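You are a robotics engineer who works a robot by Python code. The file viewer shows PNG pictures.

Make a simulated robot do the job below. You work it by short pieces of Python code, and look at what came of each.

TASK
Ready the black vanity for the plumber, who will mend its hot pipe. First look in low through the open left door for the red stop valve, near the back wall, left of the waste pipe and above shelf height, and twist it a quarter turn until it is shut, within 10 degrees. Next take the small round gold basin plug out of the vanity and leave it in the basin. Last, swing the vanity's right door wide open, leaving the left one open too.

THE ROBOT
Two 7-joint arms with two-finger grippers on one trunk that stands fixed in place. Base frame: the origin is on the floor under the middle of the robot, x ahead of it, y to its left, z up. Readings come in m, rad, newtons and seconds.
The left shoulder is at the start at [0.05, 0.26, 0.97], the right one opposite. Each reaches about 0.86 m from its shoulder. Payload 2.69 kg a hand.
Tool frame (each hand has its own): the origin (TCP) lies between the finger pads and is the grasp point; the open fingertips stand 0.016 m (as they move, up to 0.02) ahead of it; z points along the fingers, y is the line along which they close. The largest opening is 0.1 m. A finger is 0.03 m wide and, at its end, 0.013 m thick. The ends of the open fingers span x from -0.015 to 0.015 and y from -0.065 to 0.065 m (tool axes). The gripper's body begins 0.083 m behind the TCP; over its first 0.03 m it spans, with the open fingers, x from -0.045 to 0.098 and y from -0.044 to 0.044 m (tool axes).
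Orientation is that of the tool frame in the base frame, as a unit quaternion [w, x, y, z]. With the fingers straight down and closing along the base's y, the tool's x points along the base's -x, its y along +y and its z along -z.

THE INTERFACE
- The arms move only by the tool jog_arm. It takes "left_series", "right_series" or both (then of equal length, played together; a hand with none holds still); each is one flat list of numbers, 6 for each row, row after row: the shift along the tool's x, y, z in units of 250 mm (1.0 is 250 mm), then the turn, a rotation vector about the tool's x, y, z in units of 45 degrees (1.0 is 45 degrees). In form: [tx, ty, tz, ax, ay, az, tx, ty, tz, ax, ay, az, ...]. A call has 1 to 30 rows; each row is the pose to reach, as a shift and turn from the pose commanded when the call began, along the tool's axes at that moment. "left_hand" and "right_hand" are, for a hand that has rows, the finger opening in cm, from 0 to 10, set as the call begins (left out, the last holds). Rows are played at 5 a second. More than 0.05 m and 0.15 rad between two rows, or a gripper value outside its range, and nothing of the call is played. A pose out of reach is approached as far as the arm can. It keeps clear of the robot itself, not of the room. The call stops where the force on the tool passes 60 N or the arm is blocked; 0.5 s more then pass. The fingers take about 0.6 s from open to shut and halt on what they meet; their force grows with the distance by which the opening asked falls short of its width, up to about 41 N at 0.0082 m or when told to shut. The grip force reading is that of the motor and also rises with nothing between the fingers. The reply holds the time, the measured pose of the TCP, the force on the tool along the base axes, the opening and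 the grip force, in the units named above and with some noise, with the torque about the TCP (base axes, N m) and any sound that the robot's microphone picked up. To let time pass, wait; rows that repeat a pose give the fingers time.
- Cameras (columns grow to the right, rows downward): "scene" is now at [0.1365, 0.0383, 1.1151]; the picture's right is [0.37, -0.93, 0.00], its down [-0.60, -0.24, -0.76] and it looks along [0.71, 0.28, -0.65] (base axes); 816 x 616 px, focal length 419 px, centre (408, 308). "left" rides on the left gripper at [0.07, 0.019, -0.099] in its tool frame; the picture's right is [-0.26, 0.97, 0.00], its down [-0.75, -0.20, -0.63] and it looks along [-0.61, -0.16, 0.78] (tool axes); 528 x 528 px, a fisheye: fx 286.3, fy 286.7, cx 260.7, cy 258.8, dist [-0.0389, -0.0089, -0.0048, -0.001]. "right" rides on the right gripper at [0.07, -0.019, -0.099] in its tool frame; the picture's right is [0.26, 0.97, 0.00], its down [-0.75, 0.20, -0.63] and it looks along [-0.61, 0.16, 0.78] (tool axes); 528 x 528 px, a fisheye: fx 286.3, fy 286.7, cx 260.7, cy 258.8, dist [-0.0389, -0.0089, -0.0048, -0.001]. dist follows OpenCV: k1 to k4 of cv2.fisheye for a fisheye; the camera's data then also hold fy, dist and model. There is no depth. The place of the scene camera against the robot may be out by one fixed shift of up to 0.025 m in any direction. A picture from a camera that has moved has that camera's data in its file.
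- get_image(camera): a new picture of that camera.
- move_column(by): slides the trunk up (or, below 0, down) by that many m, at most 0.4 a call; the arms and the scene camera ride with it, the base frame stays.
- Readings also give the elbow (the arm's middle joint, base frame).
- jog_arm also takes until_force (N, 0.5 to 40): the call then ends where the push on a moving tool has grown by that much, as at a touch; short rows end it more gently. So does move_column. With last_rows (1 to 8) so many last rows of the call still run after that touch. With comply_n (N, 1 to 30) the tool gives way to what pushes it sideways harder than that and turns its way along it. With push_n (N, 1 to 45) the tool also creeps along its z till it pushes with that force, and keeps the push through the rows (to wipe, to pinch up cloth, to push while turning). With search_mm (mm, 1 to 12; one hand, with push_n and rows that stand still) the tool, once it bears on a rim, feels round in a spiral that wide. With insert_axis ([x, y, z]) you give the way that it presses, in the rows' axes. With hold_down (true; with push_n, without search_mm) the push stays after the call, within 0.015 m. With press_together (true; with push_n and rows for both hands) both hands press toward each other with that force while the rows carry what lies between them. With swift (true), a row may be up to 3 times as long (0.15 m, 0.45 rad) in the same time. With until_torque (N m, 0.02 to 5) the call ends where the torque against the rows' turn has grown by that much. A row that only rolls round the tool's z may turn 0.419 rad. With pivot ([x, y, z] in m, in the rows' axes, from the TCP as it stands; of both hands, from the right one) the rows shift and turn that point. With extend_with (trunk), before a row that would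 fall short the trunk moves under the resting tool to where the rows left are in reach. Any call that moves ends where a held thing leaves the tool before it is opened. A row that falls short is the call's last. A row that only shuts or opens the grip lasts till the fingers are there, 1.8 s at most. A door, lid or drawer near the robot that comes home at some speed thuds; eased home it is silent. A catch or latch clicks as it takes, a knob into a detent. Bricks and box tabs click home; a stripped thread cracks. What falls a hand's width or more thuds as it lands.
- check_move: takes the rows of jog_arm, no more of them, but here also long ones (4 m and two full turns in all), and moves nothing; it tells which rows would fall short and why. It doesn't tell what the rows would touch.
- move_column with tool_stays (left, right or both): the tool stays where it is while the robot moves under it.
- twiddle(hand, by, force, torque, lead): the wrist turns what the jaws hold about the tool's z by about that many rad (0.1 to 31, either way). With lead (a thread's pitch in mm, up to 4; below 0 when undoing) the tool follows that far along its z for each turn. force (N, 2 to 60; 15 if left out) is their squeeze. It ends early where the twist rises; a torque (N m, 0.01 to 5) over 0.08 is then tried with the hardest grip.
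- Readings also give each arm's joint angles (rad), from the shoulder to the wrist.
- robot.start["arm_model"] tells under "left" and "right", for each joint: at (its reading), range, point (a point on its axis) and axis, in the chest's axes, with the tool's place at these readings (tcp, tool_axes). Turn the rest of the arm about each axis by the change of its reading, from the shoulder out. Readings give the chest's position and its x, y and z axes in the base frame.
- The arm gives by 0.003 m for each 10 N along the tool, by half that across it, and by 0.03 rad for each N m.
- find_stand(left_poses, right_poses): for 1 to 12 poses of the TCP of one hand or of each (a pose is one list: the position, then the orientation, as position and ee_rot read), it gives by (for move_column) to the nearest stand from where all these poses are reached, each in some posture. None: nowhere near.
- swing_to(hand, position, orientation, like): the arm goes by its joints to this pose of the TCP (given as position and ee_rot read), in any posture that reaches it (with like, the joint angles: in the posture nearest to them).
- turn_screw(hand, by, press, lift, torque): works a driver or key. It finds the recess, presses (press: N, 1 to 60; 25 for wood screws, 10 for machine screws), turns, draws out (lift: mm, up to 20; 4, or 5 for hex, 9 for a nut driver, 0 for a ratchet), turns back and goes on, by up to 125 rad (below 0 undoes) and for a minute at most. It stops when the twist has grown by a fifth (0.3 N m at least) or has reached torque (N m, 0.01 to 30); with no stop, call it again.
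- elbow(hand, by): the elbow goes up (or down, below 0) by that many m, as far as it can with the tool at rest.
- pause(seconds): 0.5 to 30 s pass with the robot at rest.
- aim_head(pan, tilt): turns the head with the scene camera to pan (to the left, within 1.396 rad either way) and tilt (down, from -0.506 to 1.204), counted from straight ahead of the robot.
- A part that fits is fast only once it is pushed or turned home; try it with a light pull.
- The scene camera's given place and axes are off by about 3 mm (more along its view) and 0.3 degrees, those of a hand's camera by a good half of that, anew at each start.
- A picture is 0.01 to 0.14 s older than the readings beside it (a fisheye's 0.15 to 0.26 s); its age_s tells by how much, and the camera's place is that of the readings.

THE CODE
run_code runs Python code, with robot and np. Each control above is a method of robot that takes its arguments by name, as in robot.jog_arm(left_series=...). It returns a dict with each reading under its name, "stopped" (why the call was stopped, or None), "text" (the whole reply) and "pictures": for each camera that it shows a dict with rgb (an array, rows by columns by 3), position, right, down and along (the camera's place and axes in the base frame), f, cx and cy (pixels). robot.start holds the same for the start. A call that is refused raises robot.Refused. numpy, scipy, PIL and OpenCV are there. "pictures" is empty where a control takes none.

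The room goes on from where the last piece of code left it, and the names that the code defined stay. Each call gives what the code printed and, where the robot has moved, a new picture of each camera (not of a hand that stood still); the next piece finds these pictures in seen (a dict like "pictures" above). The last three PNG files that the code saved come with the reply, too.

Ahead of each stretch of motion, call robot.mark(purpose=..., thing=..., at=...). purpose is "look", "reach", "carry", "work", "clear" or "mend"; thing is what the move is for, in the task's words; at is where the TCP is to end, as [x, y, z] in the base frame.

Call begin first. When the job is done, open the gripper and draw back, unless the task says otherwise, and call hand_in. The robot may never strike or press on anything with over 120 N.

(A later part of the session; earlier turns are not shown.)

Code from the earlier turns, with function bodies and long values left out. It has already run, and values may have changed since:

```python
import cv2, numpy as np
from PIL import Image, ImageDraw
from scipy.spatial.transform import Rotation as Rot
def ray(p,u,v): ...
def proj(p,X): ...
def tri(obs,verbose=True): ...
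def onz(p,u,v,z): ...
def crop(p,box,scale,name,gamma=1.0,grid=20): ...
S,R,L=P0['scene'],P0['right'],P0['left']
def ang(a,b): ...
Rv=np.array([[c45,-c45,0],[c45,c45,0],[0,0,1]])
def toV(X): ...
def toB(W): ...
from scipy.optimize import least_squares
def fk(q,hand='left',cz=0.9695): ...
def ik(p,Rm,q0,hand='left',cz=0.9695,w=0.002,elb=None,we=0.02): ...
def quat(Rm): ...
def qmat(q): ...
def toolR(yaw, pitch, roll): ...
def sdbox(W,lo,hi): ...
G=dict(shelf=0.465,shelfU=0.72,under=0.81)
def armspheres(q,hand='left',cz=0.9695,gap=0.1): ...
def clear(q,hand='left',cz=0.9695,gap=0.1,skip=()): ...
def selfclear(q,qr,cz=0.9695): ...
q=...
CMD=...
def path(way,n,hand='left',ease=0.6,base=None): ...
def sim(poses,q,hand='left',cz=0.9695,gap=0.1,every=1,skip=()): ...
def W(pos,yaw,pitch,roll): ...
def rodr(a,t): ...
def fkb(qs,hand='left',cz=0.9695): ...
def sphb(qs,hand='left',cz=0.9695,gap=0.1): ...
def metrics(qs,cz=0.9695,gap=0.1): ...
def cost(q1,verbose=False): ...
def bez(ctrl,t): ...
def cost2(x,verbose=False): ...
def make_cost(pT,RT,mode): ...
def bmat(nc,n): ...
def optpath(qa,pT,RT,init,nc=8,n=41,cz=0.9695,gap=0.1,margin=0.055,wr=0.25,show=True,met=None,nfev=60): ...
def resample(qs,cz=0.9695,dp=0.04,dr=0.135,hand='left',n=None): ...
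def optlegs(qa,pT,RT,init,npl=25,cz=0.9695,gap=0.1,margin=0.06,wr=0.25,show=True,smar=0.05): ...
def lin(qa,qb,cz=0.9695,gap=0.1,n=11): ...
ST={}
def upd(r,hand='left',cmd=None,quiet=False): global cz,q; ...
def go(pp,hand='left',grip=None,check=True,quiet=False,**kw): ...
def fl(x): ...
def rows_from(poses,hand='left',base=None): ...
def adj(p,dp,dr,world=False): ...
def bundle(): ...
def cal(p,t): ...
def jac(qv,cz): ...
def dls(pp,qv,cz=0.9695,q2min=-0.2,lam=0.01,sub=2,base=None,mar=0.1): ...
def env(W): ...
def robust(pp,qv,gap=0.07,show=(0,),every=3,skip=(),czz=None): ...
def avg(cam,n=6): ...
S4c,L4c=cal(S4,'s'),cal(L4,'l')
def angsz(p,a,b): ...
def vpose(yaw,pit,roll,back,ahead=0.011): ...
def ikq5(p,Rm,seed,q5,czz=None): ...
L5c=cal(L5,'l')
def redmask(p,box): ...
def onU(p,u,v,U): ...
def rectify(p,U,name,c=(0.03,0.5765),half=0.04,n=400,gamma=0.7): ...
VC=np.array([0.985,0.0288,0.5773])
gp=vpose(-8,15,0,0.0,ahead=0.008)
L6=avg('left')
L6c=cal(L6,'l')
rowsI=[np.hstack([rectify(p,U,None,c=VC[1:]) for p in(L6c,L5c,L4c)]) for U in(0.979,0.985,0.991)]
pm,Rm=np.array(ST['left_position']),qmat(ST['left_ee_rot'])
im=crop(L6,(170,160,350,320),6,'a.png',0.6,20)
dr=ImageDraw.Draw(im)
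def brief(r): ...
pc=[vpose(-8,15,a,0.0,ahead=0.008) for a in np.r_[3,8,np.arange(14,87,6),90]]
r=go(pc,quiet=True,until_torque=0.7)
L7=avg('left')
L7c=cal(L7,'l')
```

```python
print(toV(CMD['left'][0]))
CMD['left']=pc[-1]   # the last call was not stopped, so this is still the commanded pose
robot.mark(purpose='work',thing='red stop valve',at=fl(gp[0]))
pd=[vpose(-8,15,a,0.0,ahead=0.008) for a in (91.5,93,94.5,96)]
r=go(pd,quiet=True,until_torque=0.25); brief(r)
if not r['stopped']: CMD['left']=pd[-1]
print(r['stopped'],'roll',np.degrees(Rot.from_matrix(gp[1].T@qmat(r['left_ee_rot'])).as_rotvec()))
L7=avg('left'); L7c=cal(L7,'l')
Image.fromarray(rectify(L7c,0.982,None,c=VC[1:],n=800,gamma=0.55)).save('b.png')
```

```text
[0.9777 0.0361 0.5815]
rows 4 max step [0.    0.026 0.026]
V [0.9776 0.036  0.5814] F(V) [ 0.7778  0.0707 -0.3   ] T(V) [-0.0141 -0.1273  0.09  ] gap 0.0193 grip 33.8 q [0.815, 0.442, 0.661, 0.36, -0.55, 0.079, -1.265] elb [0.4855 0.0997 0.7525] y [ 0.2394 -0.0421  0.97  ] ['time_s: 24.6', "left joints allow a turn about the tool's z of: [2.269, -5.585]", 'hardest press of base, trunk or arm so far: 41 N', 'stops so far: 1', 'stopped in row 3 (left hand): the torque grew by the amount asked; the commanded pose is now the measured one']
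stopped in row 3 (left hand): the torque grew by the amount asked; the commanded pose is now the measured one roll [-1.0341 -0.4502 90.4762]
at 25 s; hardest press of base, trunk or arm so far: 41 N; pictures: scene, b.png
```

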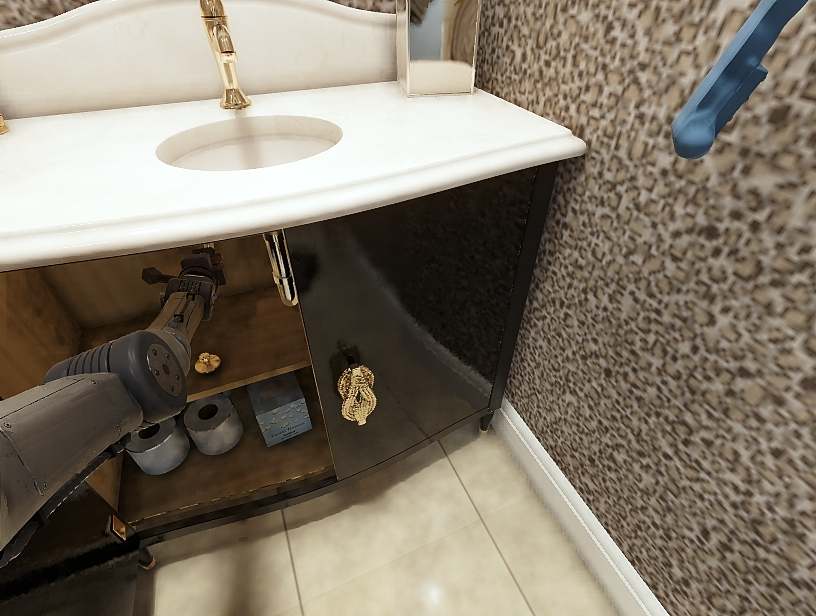

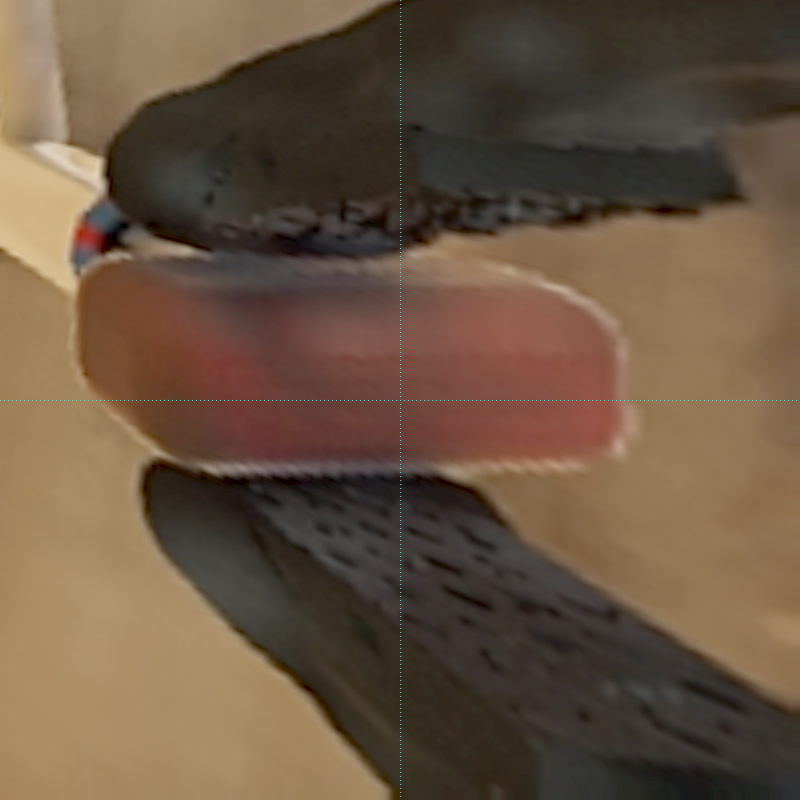

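```python
S7=avg('scene'); R7=avg('right'); S7c,R7c=cal(S7,'s'),cal(R7,'r'); Lc=cal(L,'l'); Rc=cal(R,'r')
crop(S7,(140,0,360,190),5,'a.png',1.3,10)
crop(R7,(400,300,520,450),7,'b.png',1.3,10)
crop(S7,(120,225,260,325),8,'c.png',0.5,10)
pm,Rm=CMD['left']
for x,z in((0.07,-0.099),(0.1,-0.12),(0.13,-0.14)): print(x,z,proj(S7c,pm+Rm@np.array([x,0.019*x/0.07,z])))
```

```text
0.07 -0.099 [156.2979 273.3164]
0.1 -0.12 [133.6401 275.6778]
0.13 -0.14 [109.4429 278.0101]
at 25 s; hardest press of base, trunk or arm so far: 41 N; pictures: a.png, b.png, c.png
```

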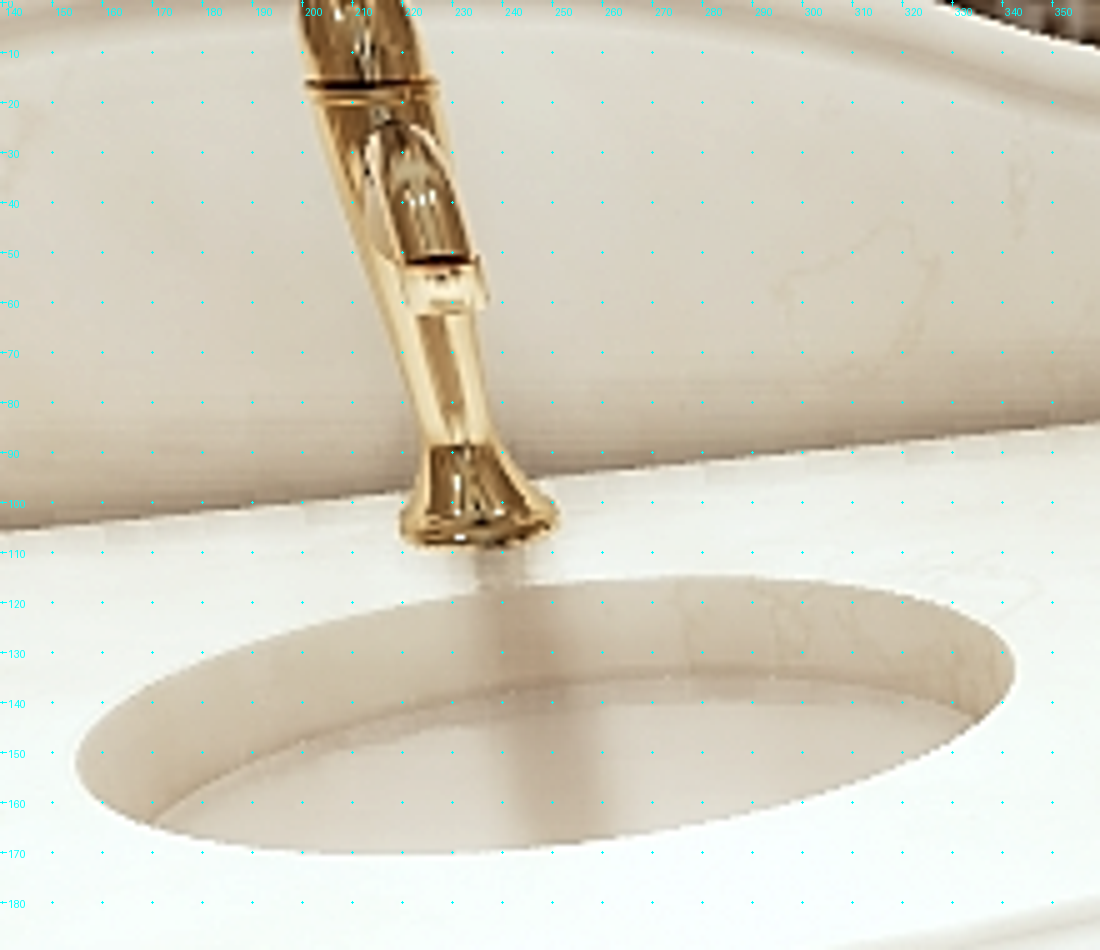

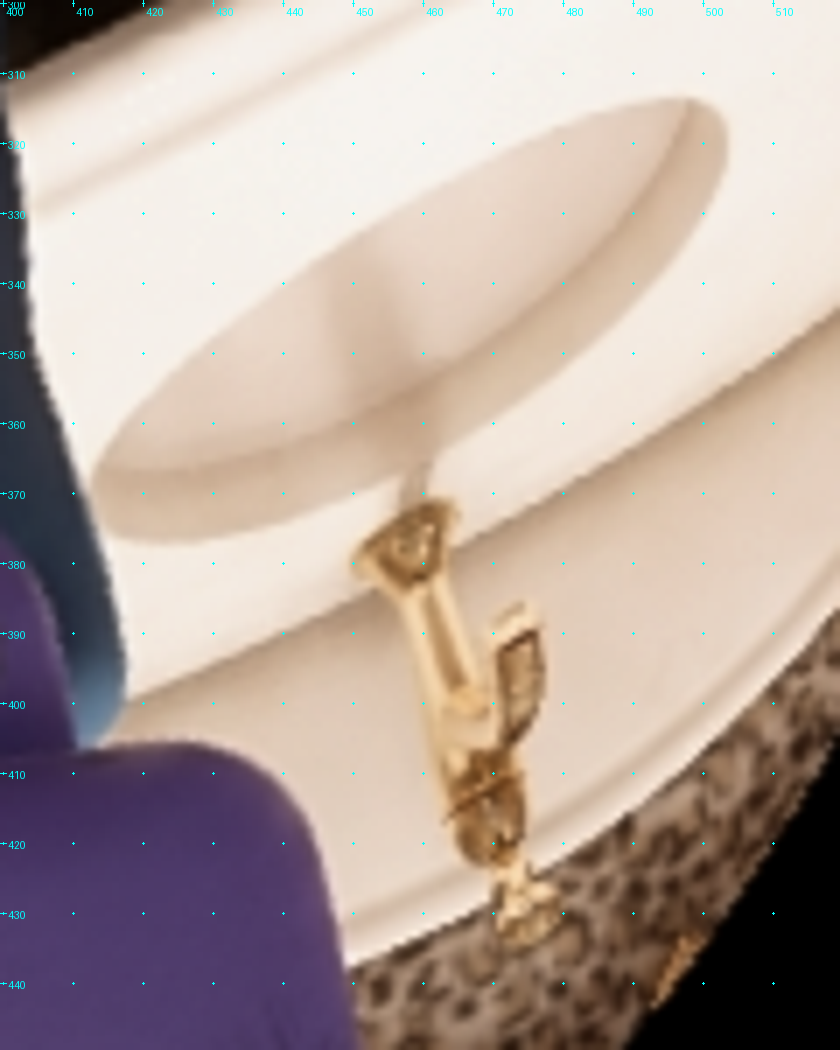

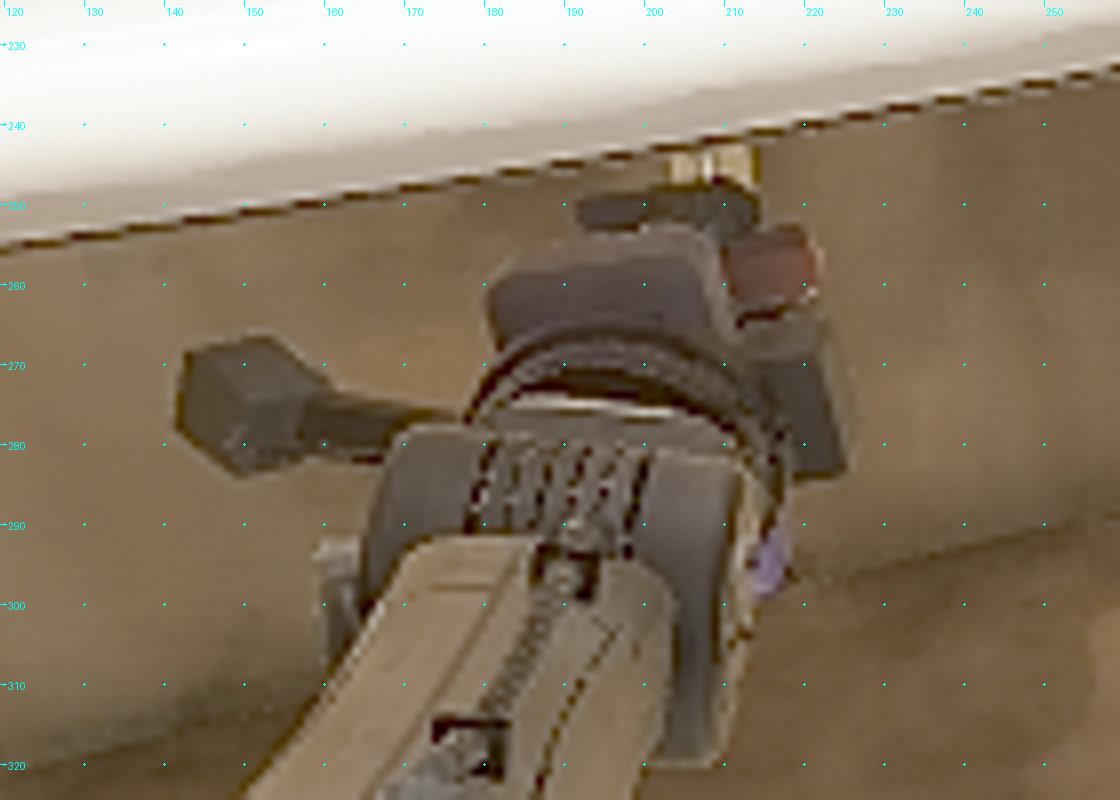

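```python
print('spout tip',toV(tri([(S7c,229,60),(R7c,473,386.5),(Lc,366,353)])))
print('tap base',toV(tri([(S7c,235,104),(R7c,457,375)])))
rimobs=[(S7c,uv) for uv in[(154.5,152),(170,164.5),(220,170),(280,164),(320,151),(342.5,133),(320,118),(280,114.5),(220,120),(175,135)]]+\
[(R7c,uv) for uv in[(413,368),(424,377),(450,370),(480,352),(503.5,320),(497,313.5),(470,321),(440,340.5),(420,358)]]+\
[(Lc,uv) for uv in[(257.5,305),(270,332),(310,343),(350,333),(350,236),(300,248),(270,275)]]
def fr(x):
    return [np.hypot(*((toV(onz(p,*uv,x[4]))[:2]-x[:2])/x[2:4]))-1 for p,uv in rimobs]
s_=least_squares(fr,[0.82,-0.105,0.12,0.135,0.87]); print('rim',s_.x,np.std(s_.fun)*0.12); RIM=s_.x
for U in(0.80,0.81,0.82,0.83): print('drain',onU(Lc,318.5,254.5,U))
print('bowl bottom outside',onU(L4c,178,248,0.815),onU(L4c,288,320,0.83))
PLUG=np.array([0.830,0.089,0.447])
def ppose(yaw,pit,roll,back,ahead=0.008,c=None):
    Rm=toolR(yaw,pit,roll); return (toB(PLUG if c is None else c)-Rm[:,2]*(ahead+back),Rm)
pm,Rm=CMD['left']
for yaw,pit,roll in((0,62,165),(-10,60,160),(10,62,170)):
    ppx=path([(pm-0.035*Rm[:,2],Rm),W((0.875,0.055,0.565),(yaw-8)/2,36,122),ppose(yaw,pit,roll,0.06)],16)
    robust(ppx,q,gap=0.045,every=3); print(robot.check_move(left_series=rows_from(ppx+[ppose(yaw,pit,roll,0.03),ppose(yaw,pit,roll,0.0)]))['text'])
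```

```text
[0.6823 0.5451 0.9637] res [0.0021 0.0025 0.0015]
spout tip [ 0.8679 -0.097   0.9637]
[0.7799 0.6421 0.8696] res [0.0011 0.0011]
tap base [ 1.0055 -0.0974  0.8696]
rim [ 0.809  -0.1027  0.1154  0.1328  0.8703] 0.002087645393626022
drain [ 0.8    -0.0901  0.7651]
drain [ 0.81   -0.099   0.7489]
drain [ 0.82   -0.1078  0.7327]
drain [ 0.83   -0.1167  0.7165]
bowl bottom outside [ 0.815  -0.0949  0.7052] [0.83   0.0406 0.8364]
set 0 end [ 0.25  0.89 -0.24  1.26  0.58 -1.08 -2.08] err 0.0001 [(-0.013, 'ldoor', 15, 'upper'), (0.051, 'counter', 15, 'fore'), (0.066, 'bowl', 7, 'fore')]
     0 [ 0.64  0.43  0.45  0.63 -0.46 -0.07 -1.08] elb [0.458 0.115 0.715] ldoor 0.133
     3 [ 0.39  0.46  0.29  1.   -0.27 -0.32 -1.06] elb [0.418 0.164 0.678] ldoor 0.101
     6 [ 0.31  0.65  0.03  1.17  0.02 -0.7  -1.32] elb [0.43  0.22  0.697] ldoor 0.045
     9 [ 0.26  0.76 -0.1   1.27  0.23 -0.93 -1.59] elb [0.437 0.251 0.715] ldoor 0.014
     12 [ 0.24  0.85 -0.19  1.28  0.45 -1.03 -1.88] elb [0.444 0.272 0.733] ldoor -0.007
     15 [ 0.25  0.89 -0.24  1.26  0.58 -1.08 -2.08] elb [0.449 0.278 0.742] ldoor -0.013
set 1 end [ 0.25  0.89 -0.24  1.26  0.58 -1.08 -2.08] err 0.0001 [(-0.013, 'ldoor', 15, 'upper'), (0.051, 'counter', 15, 'fore'), (0.066, 'bowl', 7, 'fore')]
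set 2 end [ 0.24  0.87 -0.21  1.26  0.56 -1.09 -2.1 ] err 0.0001 [(-0.01, 'ldoor', 15, 'upper'), (0.054, 'counter', 15, 'fore'), (0.066, 'bowl', 7, 'fore')]
set 3 end [ 0.24  0.88 -0.22  1.26  0.56 -1.09 -2.09] err 0.0001 [(-0.011, 'ldoor', 15, 'upper'), (0.053, 'counter', 15, 'fore'), (0.066, 'bowl', 7, 'fore')]
set 4 end [ 0.24  0.87 -0.2   1.26  0.55 -1.09 -2.1 ] err 0.0001 [(-0.01, 'ldoor', 15, 'upper'), (0.054, 'counter', 15, 'fore'), (0.066, 'bowl', 7, 'fore')]
rows 18 max step [0.03  0.167 0.167]
every row is in reach
set 0 end [ 0.2   1.01 -0.35  1.29  0.72 -0.9  -2.09] err 0.0001 [(-0.04, 'ldoor', 15, 'upper'), (0.04, 'wallL', 15, 'upper'), (0.043, 'counter', 14, 'fore')]
     0 [ 0.65  0.43  0.45  0.63 -0.46 -0.07 -1.08] elb [0.458 0.115 0.715] ldoor 0.133
     3 [ 0.39  0.47  0.29  1.   -0.27 -0.3  -1.06] elb [0.419 0.165 0.679] ldoor 0.1
     6 [ 0.29  0.7  -0.02  1.17  0.1  -0.62 -1.31] elb [0.435 0.234 0.706] ldoor 0.031
     9 [ 0.24  0.86 -0.19  1.27  0.37 -0.8  -1.6 ] elb [0.445 0.274 0.735] ldoor -0.009
     12 [ 0.21  0.97 -0.29  1.3   0.6  -0.87 -1.89] elb [0.451 0.297 0.758] ldoor -0.032
     15 [ 0.2   1.01 -0.35  1.29  0.72 -0.9  -2.09] elb [0.453 0.305 0.769] ldoor -0.04
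set 1 end [ 0.2   1.01 -0.35  1.29  0.72 -0.9  -2.09] err 0.0001 [(-0.04, 'ldoor', 15, 'upper'), (0.04, 'wallL', 15, 'upper'), (0.043, 'counter', 14, 'fore')]
set 2 end [ 0.19  0.99 -0.32  1.29  0.71 -0.92 -2.11] err 0.0001 [(-0.038, 'ldoor', 15, 'upper'), (0.042, 'wallL', 15, 'upper'), (0.046, 'counter', 14, 'fore')]
set 3 end [ 0.2   1.   -0.33  1.29  0.71 -0.92 -2.1 ] err 0.0001 [(-0.039, 'ldoor', 15, 'upper'), (0.041, 'wallL', 15, 'upper'), (0.045, 'counter', 14, 'fore')]
set 4 end [ 0.19  0.99 -0.31  1.29  0.71 -0.92 -2.11] err 0.0001 [(-0.038, 'ldoor', 15, 'upper'), (0.042, 'wallL', 15, 'upper'), (0.046, 'counter', 14, 'fore')]
rows 18 max step [0.03  0.169 0.169]
every row is in reach
set 0 end [ 0.29  0.77 -0.14  1.24  0.4  -1.2  -2.06] err 0.0001 [(0.016, 'ldoor', 15, 'upper'), (0.057, 'bowl', 8, 'fore'), (0.061, 'counter', 15, 'fore')]
     0 [ 0.64  0.43  0.45  0.63 -0.46 -0.07 -1.08] elb [0.458 0.115 0.715] ldoor 0.133
     3 [ 0.4   0.45  0.31  1.01 -0.29 -0.33 -1.06] elb [0.417 0.161 0.677] ldoor 0.104
     6 [ 0.33  0.58  0.09  1.17 -0.08 -0.77 -1.31] elb [0.426 0.201 0.688] ldoor 0.064
     9 [ 0.3   0.66 -0.02  1.25  0.07 -1.02 -1.57] elb [0.43  0.223 0.698] ldoor 0.042
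     12 [ 0.28  0.74 -0.1   1.26  0.28 -1.15 -1.86] elb [0.436 0.243 0.711] ldoor 0.022
     15 [ 0.29  0.77 -0.14  1.24  0.4  -1.2  -2.06] elb [0.442 0.249 0.718] ldoor 0.016
set 1 end [ 0.29  0.77 -0.14  1.24  0.4  -1.2  -2.06] err 0.0001 [(0.016, 'ldoor', 15, 'upper'), (0.057, 'bowl', 8, 'fore'), (0.061, 'counter', 15, 'fore')]
set 2 end [ 0.28  0.75 -0.11  1.24  0.38 -1.21 -2.08] err 0.0001 [(0.02, 'ldoor', 15, 'upper'), (0.057, 'bowl', 8, 'fore'), (0.064, 'counter', 15, 'fore')]
set 3 end [ 0.28  0.76 -0.12  1.24  0.38 -1.21 -2.08] err 0.0001 [(0.019, 'ldoor', 15, 'upper'), (0.057, 'bowl', 8, 'fore'), (0.063, 'counter', 15, 'fore')]
set 4 end [ 0.28  0.74 -0.1   1.24  0.37 -1.21 -2.09] err 0.0001 [(0.021, 'ldoor', 15, 'upper'), (0.057, 'bowl', 8, 'fore'), (0.064, 'counter', 15, 'fore')]
rows 18 max step [0.03  0.166 0.166]
every row is in reach
at 25 s; hardest press of base, trunk or arm so far: 41 N; pictures: scene
```

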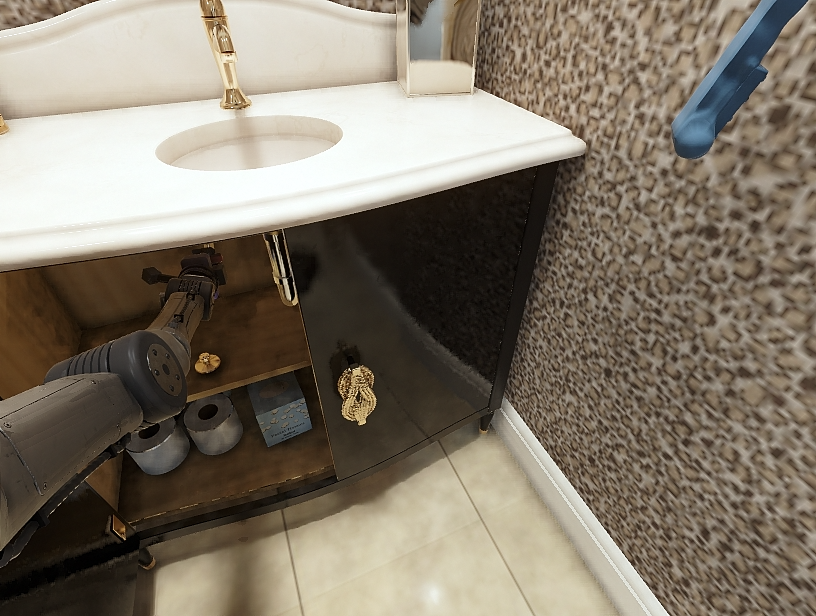

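```python
ZB=0.745
def seg(Wp,a,b):
    a=np.array(a);b=np.array(b);t=np.clip((Wp-a)@(b-a)/((b-a)@(b-a)),0,1); return np.linalg.norm(Wp-a-t[:,None]*(b-a),axis=1)
def top_sd(Wp):
    # distance to counter top with basin, and to the tap
    e=(Wp[:,:2]-RIM[:2])/RIM[2:4]; k0=np.linalg.norm(e,axis=1)+1e-9; k1=np.linalg.norm(e/RIM[2:4],axis=1)+1e-9
    din=np.minimum(-k0*(k0-1)/k1,0.115); h=Wp[:,2]-0.871
    d=np.where((din>0)&(h>0),np.hypot(din,h),np.maximum(din,h))
    rr=np.array([RIM[2],RIM[3],0.835-ZB]); e3=(Wp-np.r_[RIM[:2],0.835])/rr; a=np.linalg.norm(e3,axis=1)+1e-9;b=np.linalg.norm(e3/rr,axis=1)+1e-9
    d=np.where(Wp[:,2]<0.835,-a*(a-1)/b,d)
    pts=[(0.868,-0.098,0.968),(0.88,-0.098,1.0),(0.91,-0.098,1.015),(0.96,-0.098,0.98),(1.005,-0.098,0.98)]
    t=np.min([seg(Wp,pts[i],pts[i+1]) for i in range(4)]+[seg(Wp,(1.005,-0.098,0.87),(1.005,-0.098,1.12))-0.015],0)-0.015
    return d,t
HS=np.array([[0.08,0.021,-0.11,0.023],[0.055,0.015,-0.13,0.012],[0,0,-0.135,0.046],[0,0,-0.165,0.045],[0,0,-0.205,0.062],[0,0.022,-0.098,0.03],[0,-0.022,-0.098,0.03],[-0.028,0,-0.105,0.025],[0,0.035,-0.065,0.017],[0,-0.035,-0.065,0.017],[0,0.03,-0.03,0.016],[0,-0.03,-0.03,0.016]])
def place_eval(x,Rg,czz=1.12,v=False):
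    u,vv=x[:2]; Rm=Rot.from_rotvec(x[2:]).as_matrix()@toolR(-90,90,0)
    e=(np.array([u,vv])-RIM[:2])/RIM[2:4]; s=np.sqrt(max(1e-4,1-e@e)); z=0.835-(0.835-ZB)*s
    nrm=np.r_[-e/RIM[2:4],s/(0.835-ZB)]; nrm/=np.linalg.norm(nrm)
    ax=Rm@Rg.T@np.array([0,0,1.]); tilt=np.arccos(np.clip(toV(ax)@nrm,-1,1))
    p=toB((u,vv,z+0.018*np.sin(tilt)))+ax*0.032-Rm[:,2]*0.009
    Wp=(p+HS[:,:3]@Rm.T)@Rv; d,t=top_sd(Wp); d=d-HS[:,3]; t=t-HS[:,3]
    reach=np.linalg.norm(p-0.205*Rm[:,2]-np.array([0.05,0.26,czz]))
    if v: print('at',np.round([u,vv,z],3),'tcp',toV(p),'z',toV(Rm[:,2]),'x',toV(Rm[:,0]),'tilt',np.degrees(tilt).round(1),'lean',np.degrees(np.arccos(ax[2])).round(1),'rim',d.min().round(3),'tap',t.min().round(3),'reach',reach.round(3)); return p,Rm
    return np.r_[100*np.maximum(0.035-d,0),100*np.maximum(0.035-t,0),100*max(0,reach-0.625),2*(toV(ax)-nrm),1.0*e]
for roll in(0,180):
    for pit in(60,68):
        for yw in(-0.6,0,0.6):
            Rg=toolR(0,pit,roll); s_=least_squares(place_eval,[0.8,-0.09,0,0,yw],args=(Rg,)); print(roll,pit,round(s_.cost,3),end=' '); place_eval(s_.x,Rg,v=True)
```

```text
0 60 0.271 at [ 0.742 -0.045  0.773] tcp [ 0.7577 -0.0587  0.8082] z [-0.0299  0.2103 -0.9772] x [-0.9147  0.3885  0.1116] tilt 3.0 lean 37.8 rim 0.034 tap 0.035 reach 0.61
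0 60 0.271 at [ 0.742 -0.045  0.773] tcp [ 0.7577 -0.0587  0.8082] z [-0.0299  0.2103 -0.9772] x [-0.9147  0.3885  0.1116] tilt 3.0 lean 37.8 rim 0.034 tap 0.035 reach 0.61
0 60 0.24 at [ 0.816 -0.173  0.759] tcp [ 0.8126 -0.1615  0.8009] z [ 0.1581 -0.6416 -0.7506] x [-0.1266  0.7407 -0.6598] tilt 12.4 lean 11.5 rim 0.034 tap 0.035 reach 0.611
0 68 0.24 at [ 0.855 -0.039  0.765] tcp [ 0.8374 -0.0532  0.8008] z [ 0.3656  0.0774 -0.9276] x [0.307  0.9308 0.1986] tilt 8.4 lean 38.2 rim 0.035 tap 0.035 reach 0.599
0 68 0.189 at [ 0.821 -0.175  0.76 ] tcp [ 0.8155 -0.1601  0.7996] z [ 0.1914 -0.6106 -0.7684] x [-0.1449  0.7568 -0.6374] tilt 7.4 lean 18.0 rim 0.034 tap 0.035 reach 0.609
0 68 0.189 at [ 0.821 -0.175  0.76 ] tcp [ 0.8155 -0.1601  0.7996] z [ 0.1914 -0.6106 -0.7684] x [-0.1449  0.7567 -0.6374] tilt 7.4 lean 18.0 rim 0.034 tap 0.035 reach 0.609
180 60 0.092 at [ 0.815 -0.109  0.745] tcp [ 0.8095 -0.1041  0.7883] z [ 0.2994  0.2384 -0.9239] x [0.3294 0.883  0.3345] tilt 12.0 lean 14.7 rim 0.035 tap 0.035 reach 0.625
180 60 0.092 at [ 0.815 -0.109  0.745] tcp [ 0.8095 -0.1041  0.7883] z [ 0.2994  0.2384 -0.9239] x [0.3294 0.883  0.3345] tilt 12.0 lean 14.7 rim 0.035 tap 0.035 reach 0.625
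180 60 0.092 at [ 0.815 -0.109  0.745] tcp [ 0.8095 -0.1041  0.7883] z [ 0.2994  0.2384 -0.9239] x [0.3294 0.883  0.3345] tilt 12.0 lean 14.7 rim 0.035 tap 0.035 reach 0.625
180 68 0.041 at [ 0.817 -0.107  0.745] tcp [ 0.8094 -0.1051  0.7875] z [ 0.2959  0.2273 -0.9278] x [0.3406 0.8824 0.3248] tilt 7.9 lean 10.9 rim 0.035 tap 0.035 reach 0.625
180 68 0.041 at [ 0.817 -0.107  0.745] tcp [ 0.8094 -0.1051  0.7875] z [ 0.2959  0.2273 -0.9278] x [0.3406 0.8824 0.3248] tilt 7.9 lean 10.9 rim 0.035 tap 0.035 reach 0.625
180 68 0.041 at [ 0.817 -0.107  0.745] tcp [ 0.8094 -0.1051  0.7875] z [ 0.2959  0.2273 -0.9278] x [0.3406 0.8824 0.3248] tilt 7.9 lean 10.9 rim 0.035 tap 0.035 reach 0.625
at 25 s; hardest press of base, trunk or arm so far: 41 N; pictures: none, as the robot has not moved
```

```python
def ikV(p,Rm,seed,ev,czz=None,ax=1):
    czz=czz or cz
    def f(x):
        P,Q,pts=fk(x,'left',czz); return np.r_[P-p,0.3*Rot.from_matrix(Q@Rm.T).as_rotvec(),0.1*(toV(pts[3])[ax]-ev)]
    s=least_squares(f,seed); return s.x,np.linalg.norm(s.fun)
_env0=env
def env(Wp):
    D=_env0(Wp); Wp=np.atleast_2d(Wp)
    D['valve']=sdbox(Wp,(0.975,0.003,0.568),(1.07,0.054,0.587))
    if G.get('plug',True): D['plug']=sdbox(Wp,(0.806,0.065,0.415),(0.854,0.113,0.453))
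    return D
pm,Rm=CMD['left']; back=path([(pm-0.055*Rm[:,2],Rm)],4)
qb=dls(back,q,cz=cz)[-1]; print(qb)
for yaw,pit,roll,ev in((0,66,180,0.19),(15,66,180,0.19),(15,66,172,0.18),(25,66,178,0.18)):
    pg=ppose(yaw,pit,roll,0.05); qg,e=ikV(*pg,np.array([0.3,0.5,0.2,1.2,0,-1.2,-2.5]),ev); print(yaw,pit,roll,qg,e,toV(pg[1][:,1]))
    for t in np.linspace(0,1,7):
        qq=qb+t*(qg-qb);P,Q,pts=fk(qq,cz=cz); print('   ',np.round(toV(P),3),np.round(toV(pts[3]),3),np.round(toV(pts[5]),3),clear(qq,cz=cz,gap=0.05))
```

```text
[ 0.4331  0.4093  0.3836  0.9682 -0.3317 -0.2363 -1.0528]
0 66 180 [ 0.3381  0.5258  0.2842  1.1488  0.2268 -1.2543 -2.781 ] 8.724313721462706e-12 [ 0. -1.  0.]
    [0.925 0.043 0.595] [0.418 0.145 0.677] [0.728 0.069 0.645] [(0.037, 'valve', 'finger'), (0.083, 'bowl', 'body')]
    [0.917 0.06  0.576] [0.418 0.153 0.677] [0.728 0.074 0.652] [(0.03, 'valve', 'finger'), (0.086, 'bowl', 'body')]
    [0.905 0.072 0.557] [0.418 0.16  0.678] [0.728 0.078 0.659] [(0.038, 'valve', 'finger'), (0.074, 'plug', 'finger')]
    [0.887 0.081 0.538] [0.418 0.168 0.678] [0.727 0.082 0.666] [(0.055, 'plug', 'finger'), (0.058, 'valve', 'finger')]
    [0.864 0.086 0.522] [0.419 0.175 0.679] [0.726 0.085 0.674] [(0.04, 'plug', 'finger'), (0.068, 'sponge', 'finger')]
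    [0.837 0.088 0.509] [0.419 0.183 0.68 ] [0.725 0.087 0.681] [(0.033, 'plug', 'finger'), (0.058, 'sponge', 'finger')]
    [0.806 0.089 0.5  ] [0.419 0.19  0.681] [0.723 0.089 0.687] [(0.028, 'plug', 'finger'), (0.058, 'sponge', 'finger')]
15 66 180 [ 0.3843  0.5713  0.1263  1.1055  0.1905 -1.2926 -2.4051] 2.846253373718092e-15 [ 0.2588 -0.9659  0.    ]
    [0.925 0.043 0.595] [0.418 0.145 0.677] [0.728 0.069 0.645] [(0.037, 'valve', 'finger'), (0.083, 'bowl', 'body')]
    [0.918 0.054 0.577] [0.421 0.153 0.679] [0.729 0.069 0.653] [(0.029, 'valve', 'finger'), (0.082, 'bowl', 'body')]
    [0.907 0.062 0.558] [0.423 0.16  0.682] [0.73  0.068 0.662] [(0.036, 'valve', 'finger'), (0.075, 'plug', 'finger')]
    [0.889 0.069 0.54 ] [0.426 0.168 0.684] [0.73  0.067 0.669] [(0.053, 'valve', 'finger'), (0.055, 'plug', 'finger')]
    [0.866 0.074 0.524] [0.428 0.175 0.687] [0.729 0.066 0.676] [(0.04, 'plug', 'finger'), (0.064, 'bowl', 'fore')]
    [0.839 0.078 0.51 ] [0.431 0.183 0.69 ] [0.728 0.064 0.682] [(0.032, 'plug', 'finger'), (0.059, 'bowl', 'fore')]
    [0.807 0.083 0.5  ] [0.433 0.19  0.693] [0.727 0.061 0.687] [(0.028, 'plug', 'finger'), (0.055, 'bowl', 'fore')]
15 66 172 [ 0.3917  0.5315  0.1892  1.1055  0.1361 -1.2993 -2.308 ] 1.4957944802623002e-15 [ 0.3791 -0.9236  0.0566]
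    [0.925 0.043 0.595] [0.418 0.145 0.677] [0.728 0.069 0.645] [(0.037, 'valve', 'finger'), (0.083, 'bowl', 'body')]
    [0.918 0.055 0.576] [0.42  0.151 0.679] [0.729 0.069 0.653] [(0.029, 'valve', 'finger'), (0.082, 'bowl', 'body')]
    [0.906 0.064 0.557] [0.422 0.157 0.68 ] [0.729 0.068 0.661] [(0.036, 'valve', 'finger'), (0.073, 'plug', 'finger')]
    [0.888 0.071 0.538] [0.424 0.163 0.682] [0.729 0.067 0.668] [(0.052, 'plug', 'finger'), (0.054, 'valve', 'finger')]
    [0.865 0.076 0.522] [0.425 0.169 0.684] [0.729 0.065 0.675] [(0.037, 'plug', 'finger'), (0.065, 'bowl', 'fore')]
    [0.838 0.08  0.509] [0.427 0.174 0.686] [0.728 0.063 0.681] [(0.03, 'plug', 'finger'), (0.06, 'bowl', 'fore')]
    [0.807 0.083 0.5  ] [0.429 0.18  0.688] [0.727 0.061 0.687] [(0.027, 'plug', 'finger'), (0.055, 'bowl', 'fore')]
25 66 178 [ 0.4416  0.5756  0.0554  1.0484  0.1516 -1.3308 -2.1638] 5.0243442387393605e-12 [ 0.4513 -0.8923  0.0142]
    [0.925 0.043 0.595] [0.418 0.145 0.677] [0.728 0.069 0.645] [(0.037, 'valve', 'finger'), (0.083, 'bowl', 'body')]
    [0.919 0.05  0.576] [0.422 0.151 0.681] [0.73  0.065 0.654] [(0.028, 'valve', 'finger'), (0.079, 'bowl', 'body')]
    [0.908 0.056 0.557] [0.427 0.157 0.684] [0.732 0.061 0.662] [(0.034, 'valve', 'finger'), (0.071, 'bowl', 'fore')]
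    [0.89  0.061 0.538] [0.431 0.163 0.688] [0.733 0.056 0.67 ] [(0.051, 'valve', 'finger'), (0.053, 'plug', 'finger')]
    [0.868 0.066 0.522] [0.435 0.168 0.692] [0.734 0.052 0.677] [(0.037, 'plug', 'finger'), (0.055, 'bowl', 'fore')]
    [0.84  0.072 0.509] [0.439 0.174 0.696] [0.734 0.048 0.682] [(0.03, 'plug', 'finger'), (0.048, 'bowl', 'fore')]
    [0.809 0.079 0.5  ] [0.443 0.18  0.7  ] [0.733 0.044 0.687] [(0.028, 'plug', 'finger'), (0.043, 'bowl', 'fore')]
at 25 s; hardest press of base, trunk or arm so far: 41 N; pictures: none, as the robot has not moved
```

```python
pm,Rm=CMD['left']; back=[(pm,Rm)]+path([(pm-0.06*Rm[:,2],Rm)],4)
robot.mark(purpose='clear',thing='red stop valve',at=fl(back[-1][0]))
r=go(back,grip=4.5,quiet=True); brief(r); assert not r['stopped']
L8=robot.get_image(camera='left')['pictures']['left']
Image.fromarray(rectify(cal(L8,'l'),0.982,None,c=VC[1:],n=600,gamma=0.55)).save('b.png')
GO=(10,66,176)
pg=ppose(*GO,0.05); qg,e=ikV(*pg,np.array([0.3,0.5,0.2,1.2,0,-1.2,-2.5]),0.17); print(qg)
cl=min(clear(q+t*(qg-q),cz=cz,gap=0.045)[0] for t in np.linspace(0,1,15)); print(cl); assert cl[0]>0.02
robot.mark(purpose='reach',thing='gold basin plug',at=fl(ppose(*GO,0)[0]))
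r=robot.swing_to(hand='left',position=fl(pg[0]),orientation=quat(pg[1]),like=fl(qg)); upd(r,cmd=pg,quiet=True); brief(r)
```

```text
rows 5 max step [0.019 0.    0.   ]
V [0.9201 0.0399 0.5962] F(V) [ 0.0707  0.0707 -0.2   ] T(V) [-0.0071 -0.0071  0.02  ] gap 0.0452 grip 0.1 q [0.408, 0.415, 0.356, 1.011, -0.351, -0.278, -0.998] elb [0.4156 0.1528 0.6753] y [ 0.2487 -0.0429  0.9676] ['time_s: 26.3', "left joints allow a turn about the tool's z of: [3.665, -6.283]", 'hardest press of base, trunk or arm so far: 41 N', 'stops so far: 1']
[ 0.3854  0.4785  0.2986  1.1238  0.0951 -1.2876 -2.5416]
(0.027, 'plug', 'finger')
V [0.8054 0.0847 0.4982] F(V) [-0.6364 -0.0707  0.3   ] T(V) [-0.0141 -0.0141  0.    ] gap 0.0452 grip 0.1 q [0.372, 0.506, 0.258, 1.129, 0.136, -1.283, -2.51] elb [0.4221 0.1771 0.6807] y [ 0.236  -0.9712  0.0324] ['time_s: 28.7', 'hardest press of base, trunk or arm so far: 41 N', 'stops so far: 1']
at 29 s; hardest press of base, trunk or arm so far: 41 N; pictures: scene, left, b.png
```

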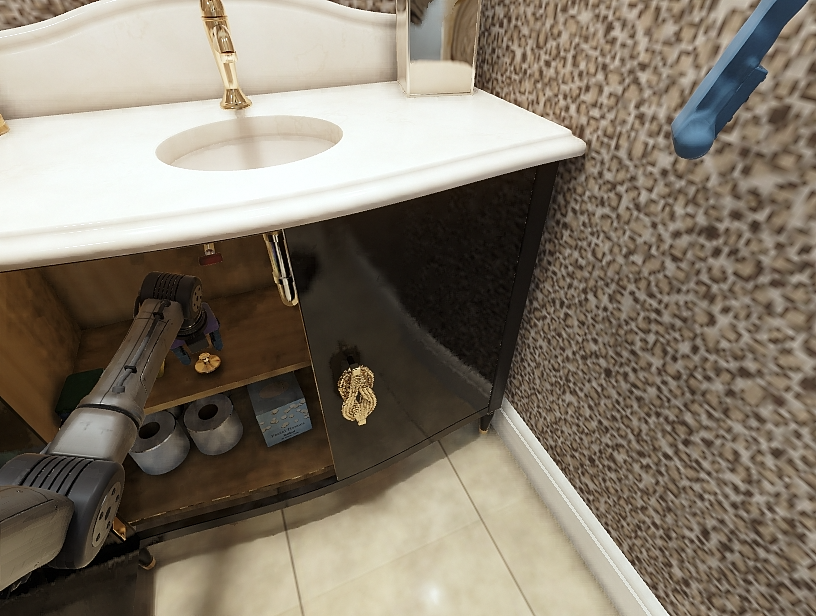

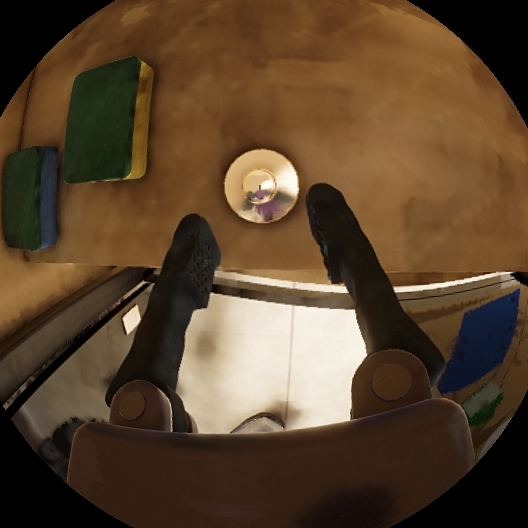

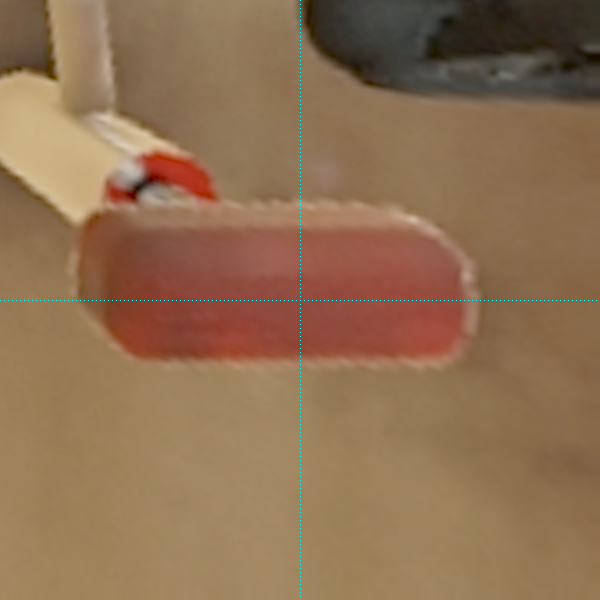

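```python
L9=avg('left'); L9c=cal(L9,'l')
crop(L9,(215,140,310,235),10,'a.png',1.0,10)
print('disc',toV(tri([(L9c,261.5,186),(L4c,299.3,11)])))
print('knob',toV(tri([(L9c,259,186.5),(L4c,301.7,24.8)])))
for uv in[(301.7,30.5),(301.5,26),(301.3,20),(299,3.5),(299,6)]: print(uv,onU(L4c,*uv,0.82),onU(L4c,*uv,0.84),onU(L4c,*uv,0.806))
print(toV(L9c['position']))
```

```text
[0.5245 0.6506 0.4267] res [0.0002 0.0002]
disc [0.8309 0.0892 0.4267]
[0.5244 0.6505 0.4467] res [0.0003 0.0003]
knob [0.8308 0.0891 0.4467]
(301.7, 30.5) [0.82   0.0878 0.4578] [0.84   0.0878 0.4516] [0.806  0.0879 0.4621]
(301.5, 26) [0.82   0.0884 0.4519] [0.84   0.0884 0.4453] [0.806  0.0884 0.4565]
(301.3, 20) [0.82   0.0893 0.4438] [0.84   0.0894 0.4366] [0.806  0.0893 0.4487]
(299, 3.5) [0.82   0.0902 0.42  ] [0.84   0.0903 0.4114] [0.806  0.0901 0.4261]
(299, 6) [0.82   0.0897 0.4238] [0.84   0.0897 0.4153] [0.806  0.0896 0.4297]
[0.8332 0.0758 0.6188]
at 29 s; hardest press of base, trunk or arm so far: 41 N; pictures: a.png
```

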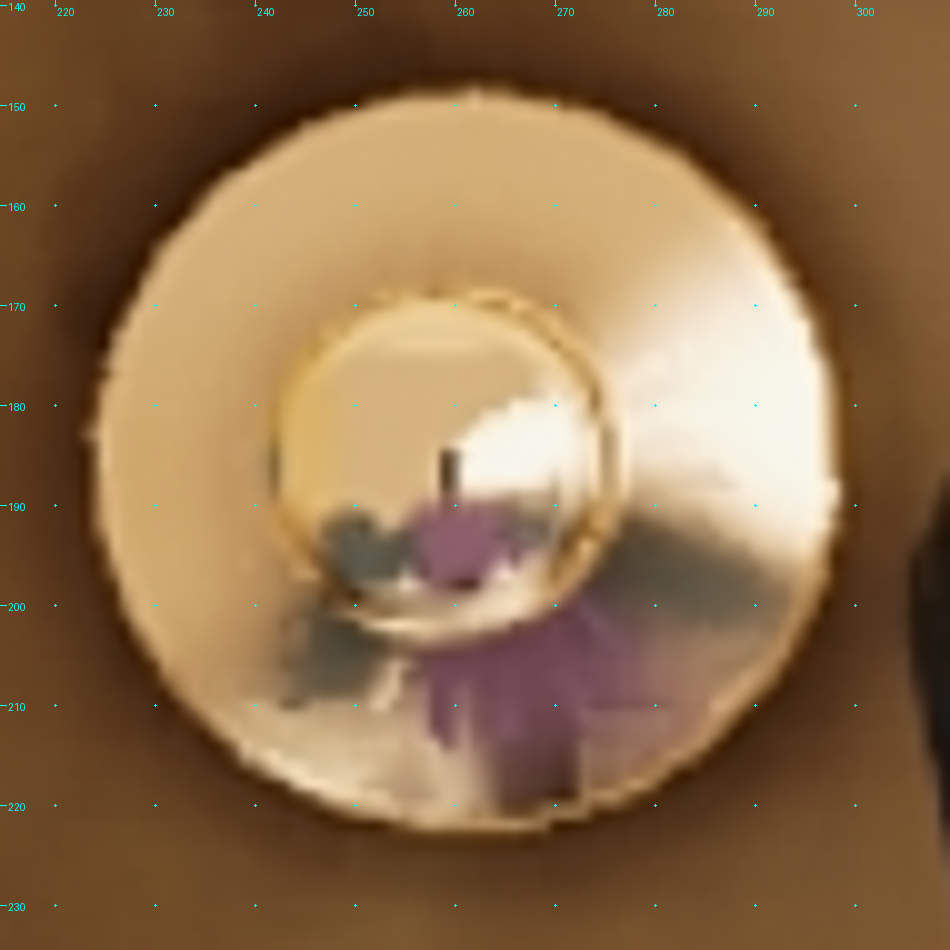

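```python
PLUG=np.array([0.8308,0.0891,0.4475])
print(toV(pg[0]),toV(ST['left_position']))
CMD['left']=((pg[0]+np.array(ST['left_position']))/2,pg[1])
gp2=ppose(*GO,0,ahead=0.0085); pd=path([gp2],6,ease=0.8)
robust(pd,q,gap=0.045,show=(),skip=('plug',))
robot.mark(purpose='reach',thing='gold basin plug',at=fl(gp2[0]))
r=go(pd,quiet=True); brief(r); print('aim',toV(gp2[0]))
assert not r['stopped'] and np.linalg.norm(np.array(r['left_position'])-gp2[0])<0.0035 and np.linalg.norm(r['left_wrist_force'])<3
r=go([CMD['left']],grip=1.5,quiet=True); brief(r)
```

```text
[0.8068 0.0849 0.5   ] [0.8054 0.0847 0.4982]
set 0 end [ 0.48  0.51  0.22  0.84  0.12 -1.09 -2.54] err 0.0001 [(0.017, 'shelf', 5, 'finger'), (0.041, 'sponge', 5, 'finger'), (0.064, 'bowl', 0, 'fore')]
set 1 end [ 0.48  0.51  0.22  0.84  0.12 -1.09 -2.54] err 0.0001 [(0.017, 'shelf', 5, 'finger'), (0.041, 'sponge', 5, 'finger'), (0.064, 'bowl', 0, 'fore')]
set 2 end [ 0.48  0.51  0.22  0.84  0.12 -1.09 -2.54] err 0.0001 [(0.017, 'shelf', 5, 'finger'), (0.041, 'sponge', 5, 'finger'), (0.064, 'bowl', 0, 'fore')]
set 3 end [ 0.48  0.51  0.22  0.84  0.12 -1.09 -2.54] err 0.0 [(0.017, 'shelf', 5, 'finger'), (0.041, 'sponge', 5, 'finger'), (0.064, 'bowl', 0, 'fore')]
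set 4 end [ 0.48  0.51  0.22  0.84  0.12 -1.09 -2.54] err 0.0002 [(0.017, 'shelf', 5, 'finger'), (0.041, 'sponge', 5, 'finger'), (0.064, 'bowl', 0, 'fore')]
rows 6 max step [0.011 0.    0.   ]
V [0.8285 0.0879 0.4547] F(V) [-0.0707 -0.0707 -0.7   ] T(V) [-0.0141 -0.0283  0.    ] gap 0.0452 grip 0.0 q [0.48, 0.513, 0.216, 0.838, 0.129, -1.086, -2.536] elb [0.442  0.1595 0.6982] y [ 0.2401 -0.9701  0.0341] ['time_s: 30.3', "left joints allow a turn about the tool's z of: [0.698, -6.283]", 'hardest press of base, trunk or arm so far: 41 N', 'stops so far: 1']
aim [0.8274 0.0885 0.4553]
rows 1 max step [0 0 0]
V [0.8284 0.0876 0.4544] F(V) [ 0.1414 -0.8485  0.3   ] T(V) [-0.0354 -0.0212 -0.02  ] gap 0.0197 grip 15.6 q [0.487, 0.515, 0.213, 0.827, 0.129, -1.089, -2.538] elb [0.444  0.1589 0.6987] y [ 0.2384 -0.9707  0.0299] ['time_s: 31.2', "left joints allow a turn about the tool's z of: [0.698, -6.283]", 'hardest press of base, trunk or arm so far: 41 N', 'stops so far: 1']
at 31 s; hardest press of base, trunk or arm so far: 41 N; pictures: scene, left
```

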